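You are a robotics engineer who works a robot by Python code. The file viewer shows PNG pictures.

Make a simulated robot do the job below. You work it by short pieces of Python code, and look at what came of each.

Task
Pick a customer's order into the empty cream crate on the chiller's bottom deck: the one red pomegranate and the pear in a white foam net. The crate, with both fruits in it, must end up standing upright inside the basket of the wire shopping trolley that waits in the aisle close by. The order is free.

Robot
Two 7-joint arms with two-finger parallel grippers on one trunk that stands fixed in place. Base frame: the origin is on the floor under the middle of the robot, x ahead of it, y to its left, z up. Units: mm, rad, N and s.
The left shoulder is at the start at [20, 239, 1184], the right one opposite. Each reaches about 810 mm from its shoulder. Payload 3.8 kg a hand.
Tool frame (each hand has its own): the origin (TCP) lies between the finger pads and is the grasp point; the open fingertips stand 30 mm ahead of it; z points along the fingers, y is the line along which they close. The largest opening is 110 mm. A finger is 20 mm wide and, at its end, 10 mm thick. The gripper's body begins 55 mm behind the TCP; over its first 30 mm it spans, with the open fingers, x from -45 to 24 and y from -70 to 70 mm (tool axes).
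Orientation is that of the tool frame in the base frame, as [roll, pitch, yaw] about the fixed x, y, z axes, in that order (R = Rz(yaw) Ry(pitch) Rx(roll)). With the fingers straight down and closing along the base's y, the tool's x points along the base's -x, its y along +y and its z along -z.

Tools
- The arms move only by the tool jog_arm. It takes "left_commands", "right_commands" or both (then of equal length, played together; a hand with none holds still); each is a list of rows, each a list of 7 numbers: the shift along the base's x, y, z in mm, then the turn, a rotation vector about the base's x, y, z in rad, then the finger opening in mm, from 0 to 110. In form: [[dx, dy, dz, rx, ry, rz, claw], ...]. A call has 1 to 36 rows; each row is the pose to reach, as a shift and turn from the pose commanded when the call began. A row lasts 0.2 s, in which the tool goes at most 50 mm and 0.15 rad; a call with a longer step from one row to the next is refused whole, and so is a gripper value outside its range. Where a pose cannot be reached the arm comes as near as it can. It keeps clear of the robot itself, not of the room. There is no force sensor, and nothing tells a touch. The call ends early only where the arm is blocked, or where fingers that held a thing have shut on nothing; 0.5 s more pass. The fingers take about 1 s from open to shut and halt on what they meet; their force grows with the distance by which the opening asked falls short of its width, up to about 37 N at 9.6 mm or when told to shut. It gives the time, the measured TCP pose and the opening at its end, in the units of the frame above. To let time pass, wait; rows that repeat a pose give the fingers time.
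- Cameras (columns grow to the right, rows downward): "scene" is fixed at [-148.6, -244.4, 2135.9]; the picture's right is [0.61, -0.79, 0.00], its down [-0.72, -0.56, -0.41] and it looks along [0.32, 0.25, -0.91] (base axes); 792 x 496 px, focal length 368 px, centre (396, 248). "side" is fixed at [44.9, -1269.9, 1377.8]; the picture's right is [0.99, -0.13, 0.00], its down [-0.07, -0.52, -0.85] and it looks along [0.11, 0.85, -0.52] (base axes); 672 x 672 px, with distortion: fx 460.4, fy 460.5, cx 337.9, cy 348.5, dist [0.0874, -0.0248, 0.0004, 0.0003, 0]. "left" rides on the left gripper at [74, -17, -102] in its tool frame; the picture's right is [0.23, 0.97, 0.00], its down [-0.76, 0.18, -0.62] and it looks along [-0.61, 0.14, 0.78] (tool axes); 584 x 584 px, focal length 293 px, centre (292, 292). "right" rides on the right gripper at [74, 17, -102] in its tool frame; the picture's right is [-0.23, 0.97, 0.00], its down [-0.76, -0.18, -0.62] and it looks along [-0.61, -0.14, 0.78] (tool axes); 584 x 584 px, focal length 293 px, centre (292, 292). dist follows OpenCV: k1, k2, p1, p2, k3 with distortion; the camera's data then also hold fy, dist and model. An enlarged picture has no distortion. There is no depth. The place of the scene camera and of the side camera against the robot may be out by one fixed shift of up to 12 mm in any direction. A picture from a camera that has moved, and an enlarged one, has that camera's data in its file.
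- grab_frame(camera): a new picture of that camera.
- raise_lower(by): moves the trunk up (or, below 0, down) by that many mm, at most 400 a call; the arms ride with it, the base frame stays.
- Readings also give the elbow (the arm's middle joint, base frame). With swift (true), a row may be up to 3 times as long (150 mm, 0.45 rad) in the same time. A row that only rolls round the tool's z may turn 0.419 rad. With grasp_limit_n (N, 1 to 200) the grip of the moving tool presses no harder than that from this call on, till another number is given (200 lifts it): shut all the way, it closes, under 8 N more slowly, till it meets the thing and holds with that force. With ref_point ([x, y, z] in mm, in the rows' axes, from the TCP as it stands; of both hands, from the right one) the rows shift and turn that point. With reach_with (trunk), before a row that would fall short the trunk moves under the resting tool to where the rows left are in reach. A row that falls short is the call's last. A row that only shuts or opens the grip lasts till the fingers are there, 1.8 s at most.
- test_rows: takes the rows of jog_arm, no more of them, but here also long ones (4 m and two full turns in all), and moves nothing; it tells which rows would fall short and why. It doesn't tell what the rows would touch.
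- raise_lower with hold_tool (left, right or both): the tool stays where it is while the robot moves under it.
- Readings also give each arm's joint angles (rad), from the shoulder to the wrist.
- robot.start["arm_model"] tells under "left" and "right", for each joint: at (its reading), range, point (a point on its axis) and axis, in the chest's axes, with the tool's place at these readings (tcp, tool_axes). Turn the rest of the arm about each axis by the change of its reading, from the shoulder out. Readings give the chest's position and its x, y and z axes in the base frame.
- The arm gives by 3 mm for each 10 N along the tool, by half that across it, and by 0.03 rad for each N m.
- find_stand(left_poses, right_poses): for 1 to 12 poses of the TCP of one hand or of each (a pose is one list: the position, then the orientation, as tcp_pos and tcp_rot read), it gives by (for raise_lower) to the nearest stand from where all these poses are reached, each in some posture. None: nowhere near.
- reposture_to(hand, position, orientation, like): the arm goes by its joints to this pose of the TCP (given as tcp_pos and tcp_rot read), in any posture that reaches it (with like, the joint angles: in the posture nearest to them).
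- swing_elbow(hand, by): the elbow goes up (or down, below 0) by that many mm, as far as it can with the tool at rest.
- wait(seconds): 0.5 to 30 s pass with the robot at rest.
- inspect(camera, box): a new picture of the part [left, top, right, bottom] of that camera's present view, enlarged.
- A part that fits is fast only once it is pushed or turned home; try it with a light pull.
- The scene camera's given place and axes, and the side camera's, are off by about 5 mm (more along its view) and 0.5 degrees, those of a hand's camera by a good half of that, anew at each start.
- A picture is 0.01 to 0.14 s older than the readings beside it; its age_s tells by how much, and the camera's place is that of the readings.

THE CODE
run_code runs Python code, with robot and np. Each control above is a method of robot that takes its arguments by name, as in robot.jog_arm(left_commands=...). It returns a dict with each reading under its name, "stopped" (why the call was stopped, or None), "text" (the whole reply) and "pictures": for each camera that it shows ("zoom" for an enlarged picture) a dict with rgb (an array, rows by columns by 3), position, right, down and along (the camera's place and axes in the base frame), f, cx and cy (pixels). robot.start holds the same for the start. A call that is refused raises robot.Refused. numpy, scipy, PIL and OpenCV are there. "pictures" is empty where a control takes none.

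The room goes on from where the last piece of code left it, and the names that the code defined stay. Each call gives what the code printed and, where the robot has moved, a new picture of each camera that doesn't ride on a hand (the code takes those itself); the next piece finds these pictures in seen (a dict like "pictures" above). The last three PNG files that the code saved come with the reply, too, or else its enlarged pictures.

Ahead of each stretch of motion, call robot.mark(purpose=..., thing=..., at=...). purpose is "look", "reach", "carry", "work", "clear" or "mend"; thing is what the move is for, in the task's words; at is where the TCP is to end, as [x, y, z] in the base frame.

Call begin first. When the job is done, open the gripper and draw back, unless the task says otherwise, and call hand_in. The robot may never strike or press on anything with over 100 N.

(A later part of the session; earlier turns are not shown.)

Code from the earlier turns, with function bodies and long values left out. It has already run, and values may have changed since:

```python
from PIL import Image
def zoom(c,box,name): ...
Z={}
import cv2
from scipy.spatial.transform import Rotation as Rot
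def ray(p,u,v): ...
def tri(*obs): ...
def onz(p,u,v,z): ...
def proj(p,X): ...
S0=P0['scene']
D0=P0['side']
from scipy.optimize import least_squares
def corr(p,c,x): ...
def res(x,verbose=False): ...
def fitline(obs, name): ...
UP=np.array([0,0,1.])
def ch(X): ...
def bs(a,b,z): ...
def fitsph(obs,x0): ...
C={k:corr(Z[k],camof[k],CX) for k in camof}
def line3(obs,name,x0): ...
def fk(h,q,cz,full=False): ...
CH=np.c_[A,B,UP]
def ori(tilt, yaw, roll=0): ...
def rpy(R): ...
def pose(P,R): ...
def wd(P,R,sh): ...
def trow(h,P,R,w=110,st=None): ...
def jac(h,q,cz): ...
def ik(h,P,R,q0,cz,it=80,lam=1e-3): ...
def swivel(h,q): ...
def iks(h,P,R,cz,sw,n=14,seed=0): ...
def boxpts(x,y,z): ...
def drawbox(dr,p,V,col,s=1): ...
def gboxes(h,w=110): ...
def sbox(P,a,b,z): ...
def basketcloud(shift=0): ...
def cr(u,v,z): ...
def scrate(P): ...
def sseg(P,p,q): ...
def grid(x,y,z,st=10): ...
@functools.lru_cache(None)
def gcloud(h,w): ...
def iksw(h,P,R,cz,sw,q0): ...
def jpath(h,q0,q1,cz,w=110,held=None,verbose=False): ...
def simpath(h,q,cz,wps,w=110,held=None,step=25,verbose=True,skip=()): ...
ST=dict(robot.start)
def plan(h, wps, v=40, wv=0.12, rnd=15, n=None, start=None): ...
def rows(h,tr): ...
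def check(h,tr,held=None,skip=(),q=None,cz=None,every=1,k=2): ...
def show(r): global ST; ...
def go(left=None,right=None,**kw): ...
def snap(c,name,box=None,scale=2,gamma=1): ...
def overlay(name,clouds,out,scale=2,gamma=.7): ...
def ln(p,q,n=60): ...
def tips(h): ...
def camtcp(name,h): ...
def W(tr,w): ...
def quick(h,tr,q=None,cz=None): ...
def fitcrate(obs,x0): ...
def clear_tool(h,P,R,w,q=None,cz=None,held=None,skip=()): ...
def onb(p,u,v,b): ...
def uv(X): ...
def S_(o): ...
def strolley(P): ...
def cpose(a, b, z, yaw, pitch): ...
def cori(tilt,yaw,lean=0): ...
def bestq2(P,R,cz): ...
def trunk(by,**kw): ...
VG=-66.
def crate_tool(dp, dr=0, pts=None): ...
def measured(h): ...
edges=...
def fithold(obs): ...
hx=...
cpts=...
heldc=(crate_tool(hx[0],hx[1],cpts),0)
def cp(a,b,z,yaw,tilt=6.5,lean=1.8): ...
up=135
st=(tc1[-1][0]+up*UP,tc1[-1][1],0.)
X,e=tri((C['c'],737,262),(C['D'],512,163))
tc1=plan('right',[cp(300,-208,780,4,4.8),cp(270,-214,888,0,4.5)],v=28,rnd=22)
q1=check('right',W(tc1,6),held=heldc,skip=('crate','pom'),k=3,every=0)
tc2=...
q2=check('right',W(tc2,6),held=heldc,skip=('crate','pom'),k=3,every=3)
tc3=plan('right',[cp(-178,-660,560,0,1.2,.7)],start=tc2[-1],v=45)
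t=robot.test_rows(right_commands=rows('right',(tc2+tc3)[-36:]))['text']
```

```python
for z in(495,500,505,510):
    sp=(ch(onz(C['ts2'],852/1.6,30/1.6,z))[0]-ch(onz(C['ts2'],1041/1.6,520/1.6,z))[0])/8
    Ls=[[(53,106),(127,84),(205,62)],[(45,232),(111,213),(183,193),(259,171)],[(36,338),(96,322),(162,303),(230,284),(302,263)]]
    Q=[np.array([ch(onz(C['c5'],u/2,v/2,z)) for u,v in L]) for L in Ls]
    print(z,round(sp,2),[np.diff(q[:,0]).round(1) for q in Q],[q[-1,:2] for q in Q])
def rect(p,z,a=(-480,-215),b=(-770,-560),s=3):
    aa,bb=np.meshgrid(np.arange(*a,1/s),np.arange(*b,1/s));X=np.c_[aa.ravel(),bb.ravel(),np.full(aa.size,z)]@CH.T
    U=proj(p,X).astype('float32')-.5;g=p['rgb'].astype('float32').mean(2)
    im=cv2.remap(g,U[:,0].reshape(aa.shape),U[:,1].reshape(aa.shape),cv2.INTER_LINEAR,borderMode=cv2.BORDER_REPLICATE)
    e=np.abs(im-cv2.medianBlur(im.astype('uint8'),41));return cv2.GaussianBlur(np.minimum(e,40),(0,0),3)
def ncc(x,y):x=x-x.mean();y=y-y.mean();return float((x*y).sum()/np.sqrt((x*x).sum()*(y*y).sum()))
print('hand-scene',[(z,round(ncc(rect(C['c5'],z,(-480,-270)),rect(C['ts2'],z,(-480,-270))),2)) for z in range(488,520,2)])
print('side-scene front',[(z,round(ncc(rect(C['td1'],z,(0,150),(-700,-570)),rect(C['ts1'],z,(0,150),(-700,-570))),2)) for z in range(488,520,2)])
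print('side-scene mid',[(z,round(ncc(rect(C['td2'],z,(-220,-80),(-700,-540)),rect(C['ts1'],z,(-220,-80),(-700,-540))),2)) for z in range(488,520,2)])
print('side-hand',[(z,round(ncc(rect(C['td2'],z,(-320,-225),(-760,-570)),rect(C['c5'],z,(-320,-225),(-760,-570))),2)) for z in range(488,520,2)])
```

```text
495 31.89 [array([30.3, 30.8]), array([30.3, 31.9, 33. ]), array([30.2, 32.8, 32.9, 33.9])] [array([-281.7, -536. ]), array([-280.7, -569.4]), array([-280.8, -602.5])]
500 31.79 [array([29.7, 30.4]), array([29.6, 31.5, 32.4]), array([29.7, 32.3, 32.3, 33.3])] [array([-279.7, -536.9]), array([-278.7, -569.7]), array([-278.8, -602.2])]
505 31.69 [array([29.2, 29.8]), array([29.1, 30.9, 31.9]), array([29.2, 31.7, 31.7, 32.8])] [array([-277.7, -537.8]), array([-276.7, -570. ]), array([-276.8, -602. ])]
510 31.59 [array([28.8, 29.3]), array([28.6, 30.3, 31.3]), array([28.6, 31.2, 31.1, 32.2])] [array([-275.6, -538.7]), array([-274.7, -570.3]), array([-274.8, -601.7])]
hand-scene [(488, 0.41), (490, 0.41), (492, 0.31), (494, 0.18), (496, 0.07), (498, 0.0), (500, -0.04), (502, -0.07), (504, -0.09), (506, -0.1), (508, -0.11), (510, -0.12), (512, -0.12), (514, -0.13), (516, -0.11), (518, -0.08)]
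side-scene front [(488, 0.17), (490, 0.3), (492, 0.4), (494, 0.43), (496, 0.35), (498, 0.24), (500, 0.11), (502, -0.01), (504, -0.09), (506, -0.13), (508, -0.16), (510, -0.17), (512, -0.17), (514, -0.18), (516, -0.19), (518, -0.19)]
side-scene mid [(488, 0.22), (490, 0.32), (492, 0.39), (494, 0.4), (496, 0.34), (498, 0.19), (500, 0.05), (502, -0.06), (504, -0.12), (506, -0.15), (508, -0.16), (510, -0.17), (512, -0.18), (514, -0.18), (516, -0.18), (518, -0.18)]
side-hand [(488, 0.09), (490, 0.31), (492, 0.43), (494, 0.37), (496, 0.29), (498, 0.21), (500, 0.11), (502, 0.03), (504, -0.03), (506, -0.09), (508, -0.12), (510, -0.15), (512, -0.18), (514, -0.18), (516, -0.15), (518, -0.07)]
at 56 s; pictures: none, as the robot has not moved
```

```python
fin=cp(-178,-660,558,0,.8,.5)
tc3=plan('right',[fin],v=22);tc3=tc3[:-1]+[(fin[0]+2.5*UP,fin[1],0.),fin]
check('right',W(tc3,6),held=heldc,skip=('crate','pom'),k=3,every=2)
t=robot.test_rows(right_commands=rows('right',tc3))['text'];print(t)
if 'every' in t:
    robot.mark(purpose='carry',thing='cream crate with both fruits',at=[float(v) for v in fin[0]])
    go(right=tc3)
snap('right','c6',scale=2,gamma=.9);snap('side','c6d',[335,365,515,545],1.7,.75);print(ch(camtcp('c6','right')))
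print('hand-hand',[(z,round(ncc(rect(C['c5'],z,(-380,-270),(-720,-590)),rect(C['c6'],z,(-380,-270),(-720,-590))),2)) for z in range(484,504,1)])
```

```text
0 [-178. -660.  672.] [ 1.36  1.3  -2.17  1.24 -1.25  0.79 -2.54] sw 39 e 0.0 [(58, 'held', 'trolley'), (97, 'body', 'trolley'), (97, 'wrist', 'trolley')]
2 [-178.  -660.   635.8] [ 1.24  1.21 -2.17  1.13 -1.15  0.71 -2.6 ] sw 45 e 0.0 [(58, 'held', 'trolley'), (97, 'body', 'trolley'), (98, 'wrist', 'trolley')]
4 [-178.  -660.   595.7] [ 1.1   1.1  -2.13  0.97 -1.03  0.66 -2.7 ] sw 50 e 0.0 [(59, 'held', 'trolley'), (79, 'elbow', 'trolley'), (83, 'upper', 'trolley')]
6 [-178.  -660.   564.3] [ 0.97  1.   -2.08  0.81 -0.93  0.65 -2.79] sw 52 e 0.0 [(52, 'elbow', 'trolley'), (58, 'upper', 'trolley'), (60, 'held', 'trolley')]
8 [-178. -660.  558.] [ 0.95  0.98 -2.06  0.77 -0.91  0.65 -2.81] sw 53 e 0.1 [(46, 'elbow', 'trolley'), (52, 'upper', 'trolley'), (60, 'held', 'trolley')]
worst [(46, 'elbow', 'trolley'), (49, 'elbow', 'trolley'), (52, 'elbow', 'trolley')]
every row is in reach
clock: 58.0
left_tcp_pos: [261.7, 403.2, 1024.5]
left_tcp_rot: [3.137, 0.216, -2.884]
left_width: 77.6
left_joint angles: [2.169, 1.712, -1.679, 2.419, 1.705, -1.836, 0.972]
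left_elbow: [7.6, 560.6, 1091.0]
right_tcp_pos: [342.6, -592.9, 560.5]
right_tcp_rot: [3.122, -0.004, 2.352]
right_width: 3.6
right_joint angles: [0.941, 0.986, -2.037, 0.773, -0.934, 0.653, -2.805]
right_elbow: [174.7, -492.5, 974.9]
right joints allow a turn about the tool's z of: [5.934, -0.175]
trunk travel left (down, up): [-201.0, 369.0]
chest position: [-1.7, 0.2, 1103.5]
chest axes: [[1.0, 0.0, 0.0003], [0.0, 1.0, -0.0006], [-0.0003, 0.0006, 1.0]]
stopped: None
left ch [ 470.2  100.1 1024.5] err [ 0.2  0.1 -0.5] [ 0.03 -0.45 -0.19] elbow [ 401.8  391.  1091. ]
right ch [-177.  -661.5  560.5] err [ 1.  -1.5  2.5] [-0.27 -0.32 -0.25] elbow [-224.7 -471.8  974.9]
[-177.  -662.8  561.7]
hand-hand [(484, 0.39), (485, 0.42), (486, 0.45), (487, 0.47), (488, 0.5), (489, 0.52), (490, 0.53), (491, 0.55), (492, 0.54), (493, 0.52), (494, 0.5), (495, 0.46), (496, 0.43), (497, 0.39), (498, 0.35), (499, 0.31), (500, 0.27), (501, 0.24), (502, 0.21), (503, 0.19)]
at 58 s; pictures: scene, side, c6.png, c6d.png
```

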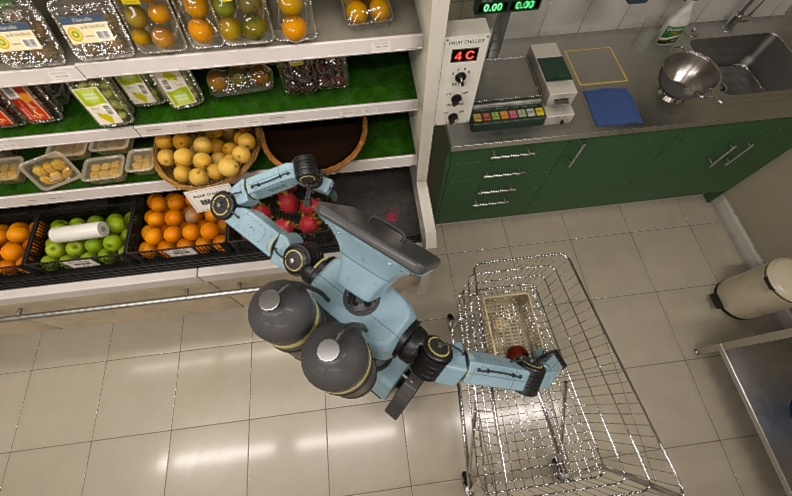

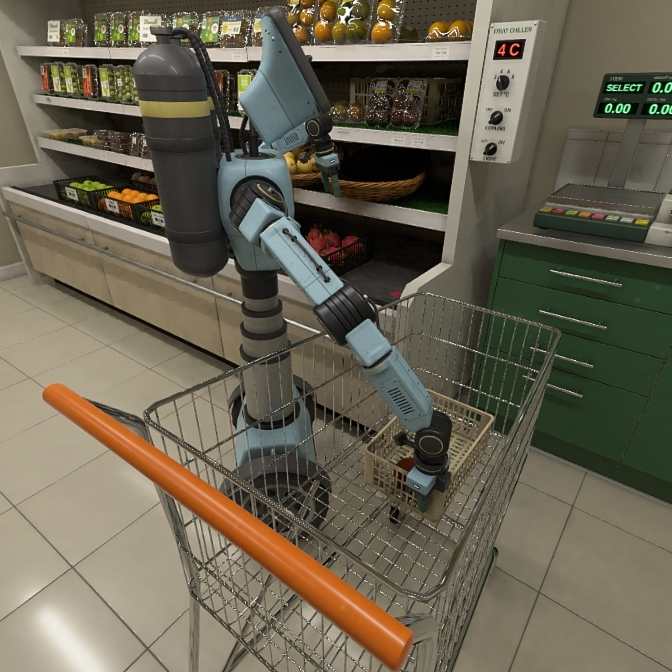

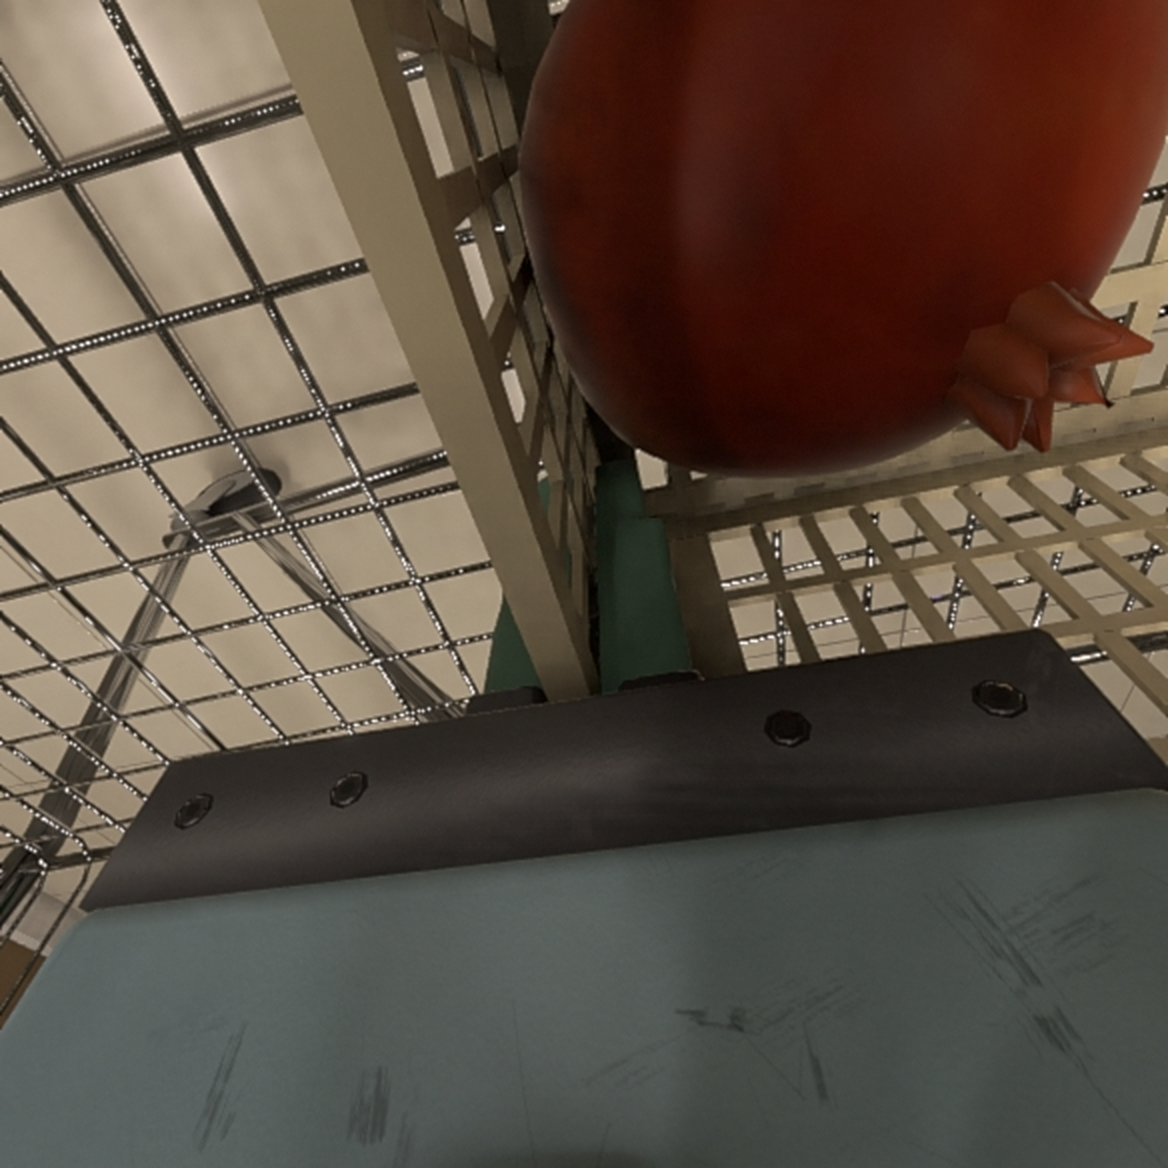

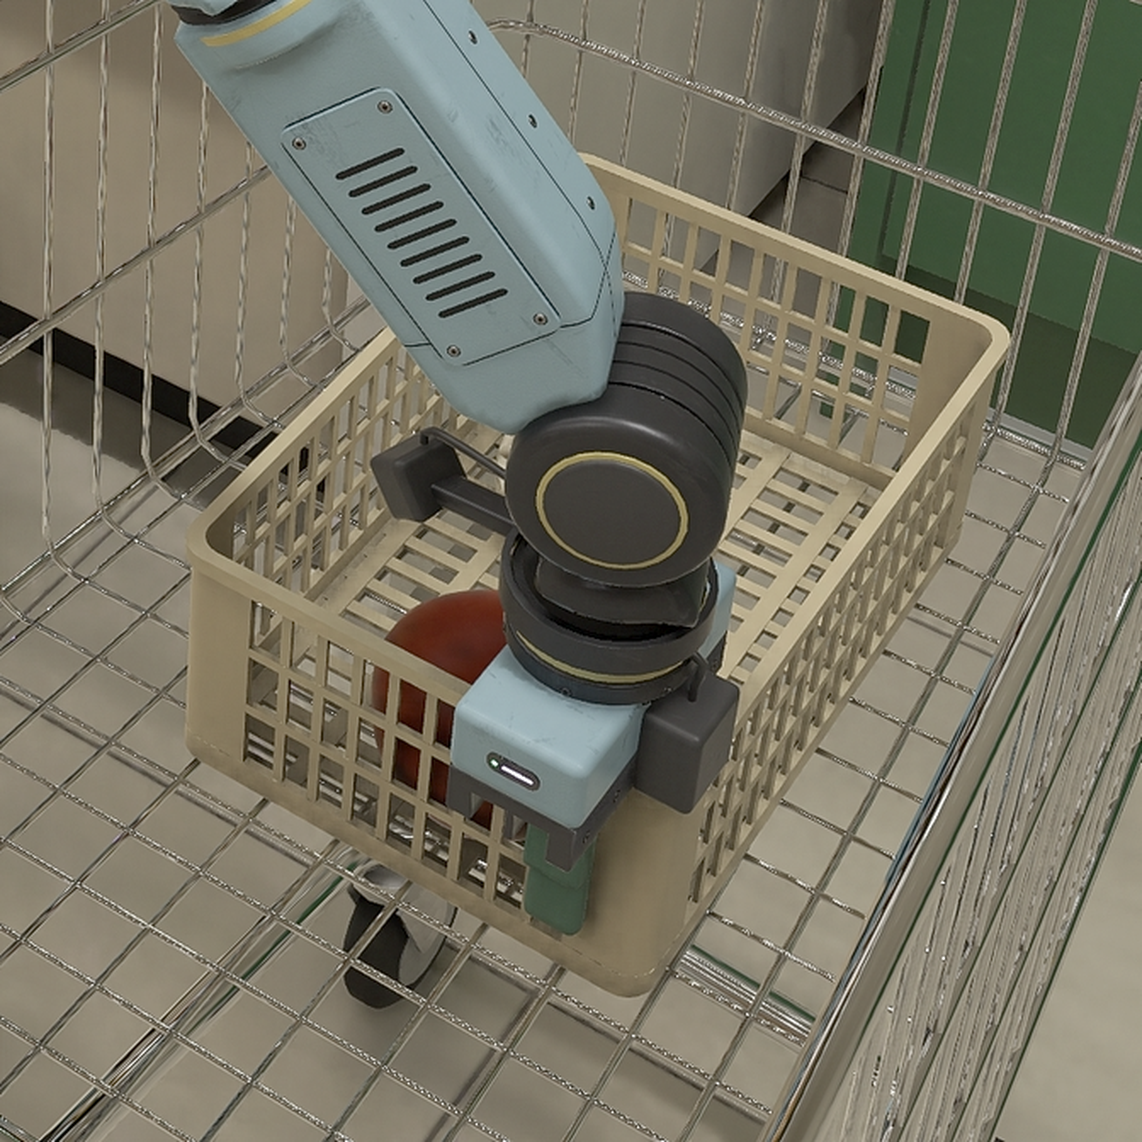

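```python
Pend=bs(-165,-620,960)
td=[(fin[0],fin[1],24.)]+plan('right',[(bs(-177,-660,665),fin[1],24),(Pend,fin[1],90)],start=(fin[0],fin[1],24.),v=38,rnd=12)
check('right',td,skip=('crate','pom'),every=3)
t=robot.test_rows(right_commands=rows('right',td))['text'];print(t)
if 'every' in t:
    robot.mark(purpose='clear',thing='cream crate with both fruits',at=[float(v) for v in Pend])
    go(right=td)
snap('side','e1',[335,365,515,545],1.7,.75);snap('scene','e2',[440,240,680,440],1.5,.9)
s1=robot.grab_frame(camera='scene')['pictures']['scene']['rgb'];d1=robot.grab_frame(camera='side')['pictures']['side']['rgb']
D=np.zeros((672,792+672),'uint8')
D[:496,:792]=np.clip(np.abs(s1.astype(int)-S0['rgb']).max(2)*3,0,255);D[:,792:]=np.clip(np.abs(d1.astype(int)-D0['rgb']).max(2)*3,0,255)
Image.fromarray(D).save('diff.png')
```

```text
0 [-178. -660.  558.] [ 0.94  0.98 -2.04  0.77 -0.93  0.66 -2.81] sw 52 e 0.0 [(45, 'elbow', 'trolley'), (51, 'upper', 'trolley')]
3 [-177.2 -660.   638.4] [ 1.27  1.21 -2.19  1.15 -1.2   0.71 -2.55] sw 45 e 0.1 [(97, 'body', 'trolley'), (98, 'wrist', 'trolley')]
6 [-173.7 -648.8  747.3] [ 1.64  1.46 -2.19  1.49 -1.49  1.02 -2.36] sw 25 e 0.1 [(108, 'body', 'trolley'), (113, 'wrist', 'trolley')]
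9 [-169.2 -634.1  855.9] [ 1.86  1.62 -2.02  1.69 -1.59  1.41 -2.29] sw 6 e 0.0 [(123, 'elbow', 'trolley'), (124, 'body', 'trolley')]
12 [-165.5 -621.5  948.7] [ 1.99  1.65 -1.85  1.76 -1.56  1.71 -2.24] sw -7 e 0.0 [(125, 'elbow', 'trolley'), (138, 'upper', 'trolley')]
13 [-165. -620.  960.] [ 2.01  1.65 -1.83  1.76 -1.56  1.74 -2.24] sw -8 e 0.0 [(126, 'elbow', 'trolley'), (139, 'upper', 'trolley')]
worst [(45, 'elbow', 'trolley'), (51, 'upper', 'trolley'), (60, 'elbow', 'trolley')]
every row is in reach
clock: 62.7
left_tcp_pos: [261.9, 402.7, 1024.7]
left_tcp_rot: [3.137, 0.216, -2.884]
left_width: 77.6
left_joint angles: [2.169, 1.712, -1.677, 2.419, 1.705, -1.836, 0.972]
left_elbow: [7.6, 560.6, 1091.0]
right_tcp_pos: [323.4, -553.3, 959.7]
right_tcp_rot: [3.127, -0.008, 2.357]
right_width: 91.0
right_joint angles: [1.803, 1.639, -1.646, 1.756, -1.543, 1.721, -2.236]
right_elbow: [28.4, -560.8, 1105.0]
right joints allow a turn about the tool's z of: [5.236, -0.698]
trunk travel left (down, up): [-201.0, 369.0]
chest position: [-0.1, 0.9, 1104.3]
chest axes: [[1.0, 0.0, 0.0], [0.0, 1.0, 0.0], [0.0, 0.0, 1.0]]
stopped: None
left ch [ 469.9   99.6 1024.7] err [-0.1 -0.4 -0.3] [ 0.03 -0.45 -0.19] elbow [ 401.8  391.  1091. ]
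right ch [-162.6 -619.9  959.7] err [ 2.4  0.1 -0.3] [-0.04 -0.04  0.04] elbow [-376.5 -416.6 1105. ]
at 63 s; pictures: scene, side, e1.png, e2.png, diff.png
```

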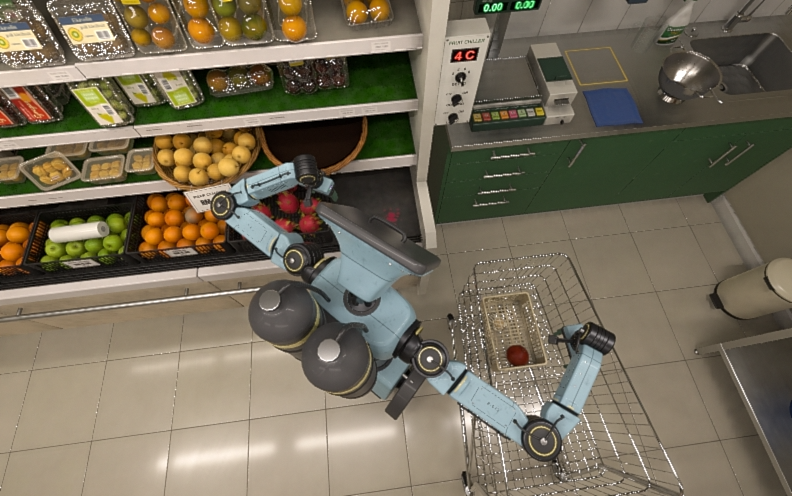

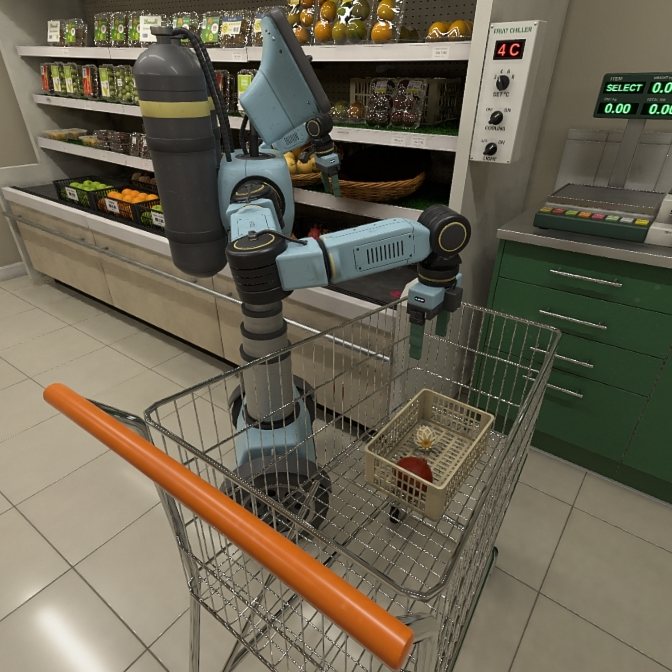

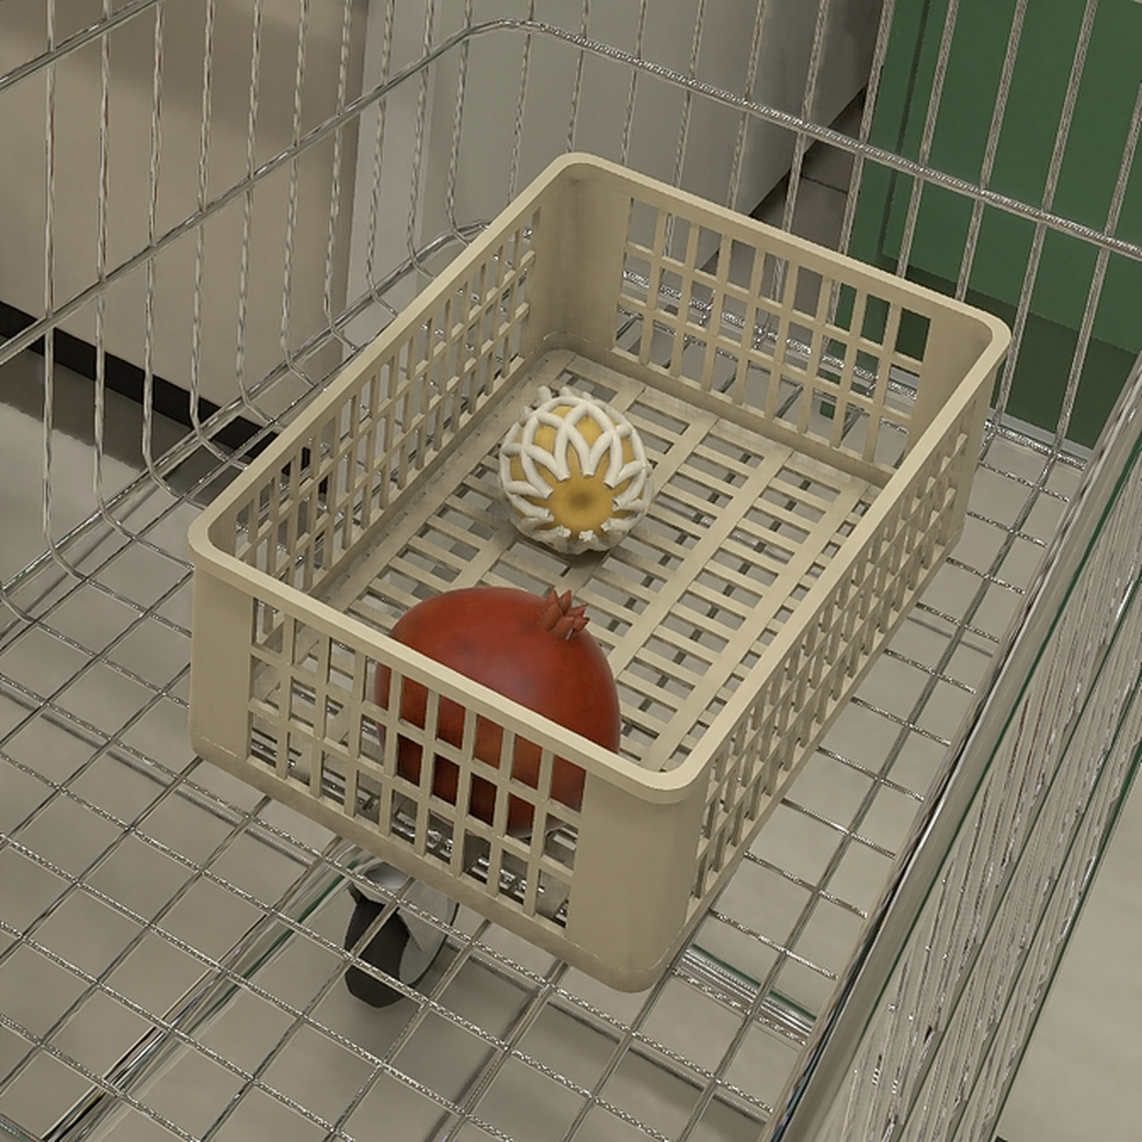

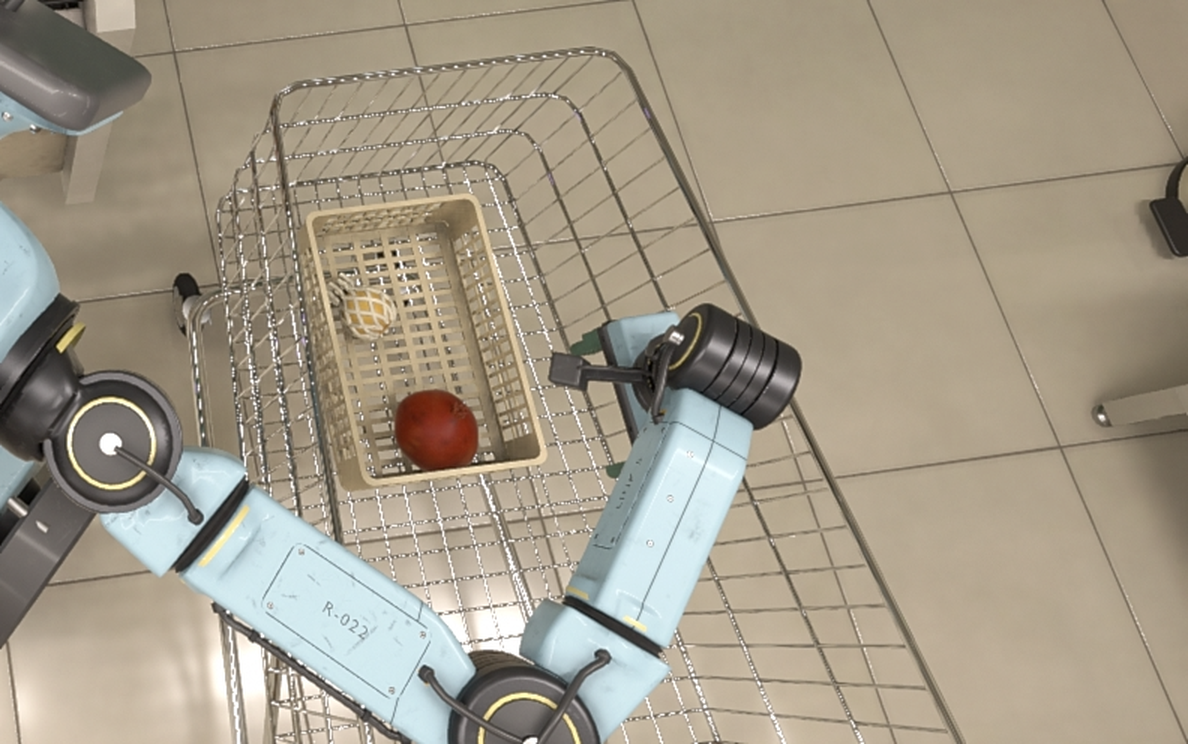

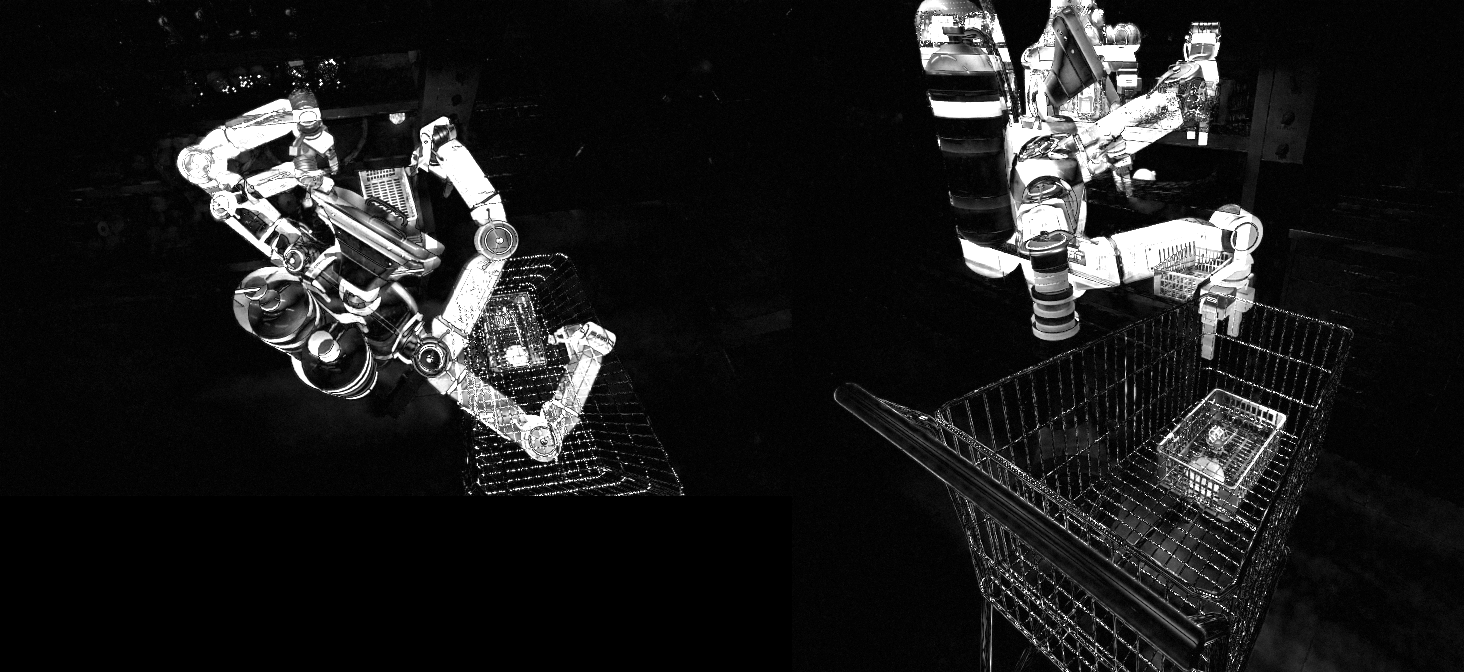

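```python
p=robot.inspect(camera='side',box=[130,340,462,672])['pictures']['zoom']
g0=Z['t2']['rgb'].astype('float32').mean(2);g1=p['rgb'].astype('float32').mean(2)
for n,(x0,y0,x1,y1),dist in(('rear left corner',(20,125,80,185),760),('rear right corner',(530,470,650,540),570),('handle end',(500,560,620,660),470)):
    M=np.eye(2,3,dtype='float32');cc,M=cv2.findTransformECC(g0[y0:y1,x0:x1],g1[y0:y1,x0:x1],M,cv2.MOTION_TRANSLATION)
    print(n,'shift mm',(M[:,2]*dist/p['f']).round(1),round(cc,2))
```

```text
rear left corner shift mm [ 0.8 -0.4] 0.96
rear right corner shift mm [ 0.4 -0.8] 0.9
handle end shift mm [ 0.4 -0.8] 0.98
at 63 s; pictures: 186_zoom.png
```

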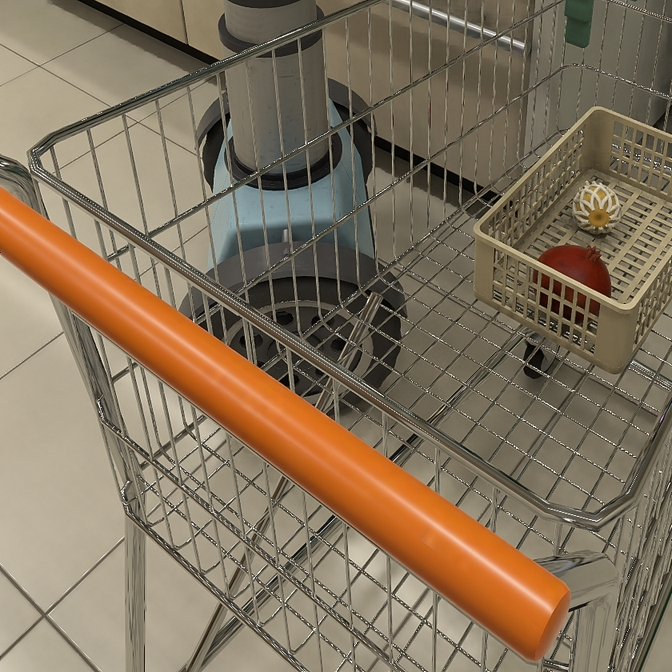

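Request:
hand_in()

```text
Handed in.
```

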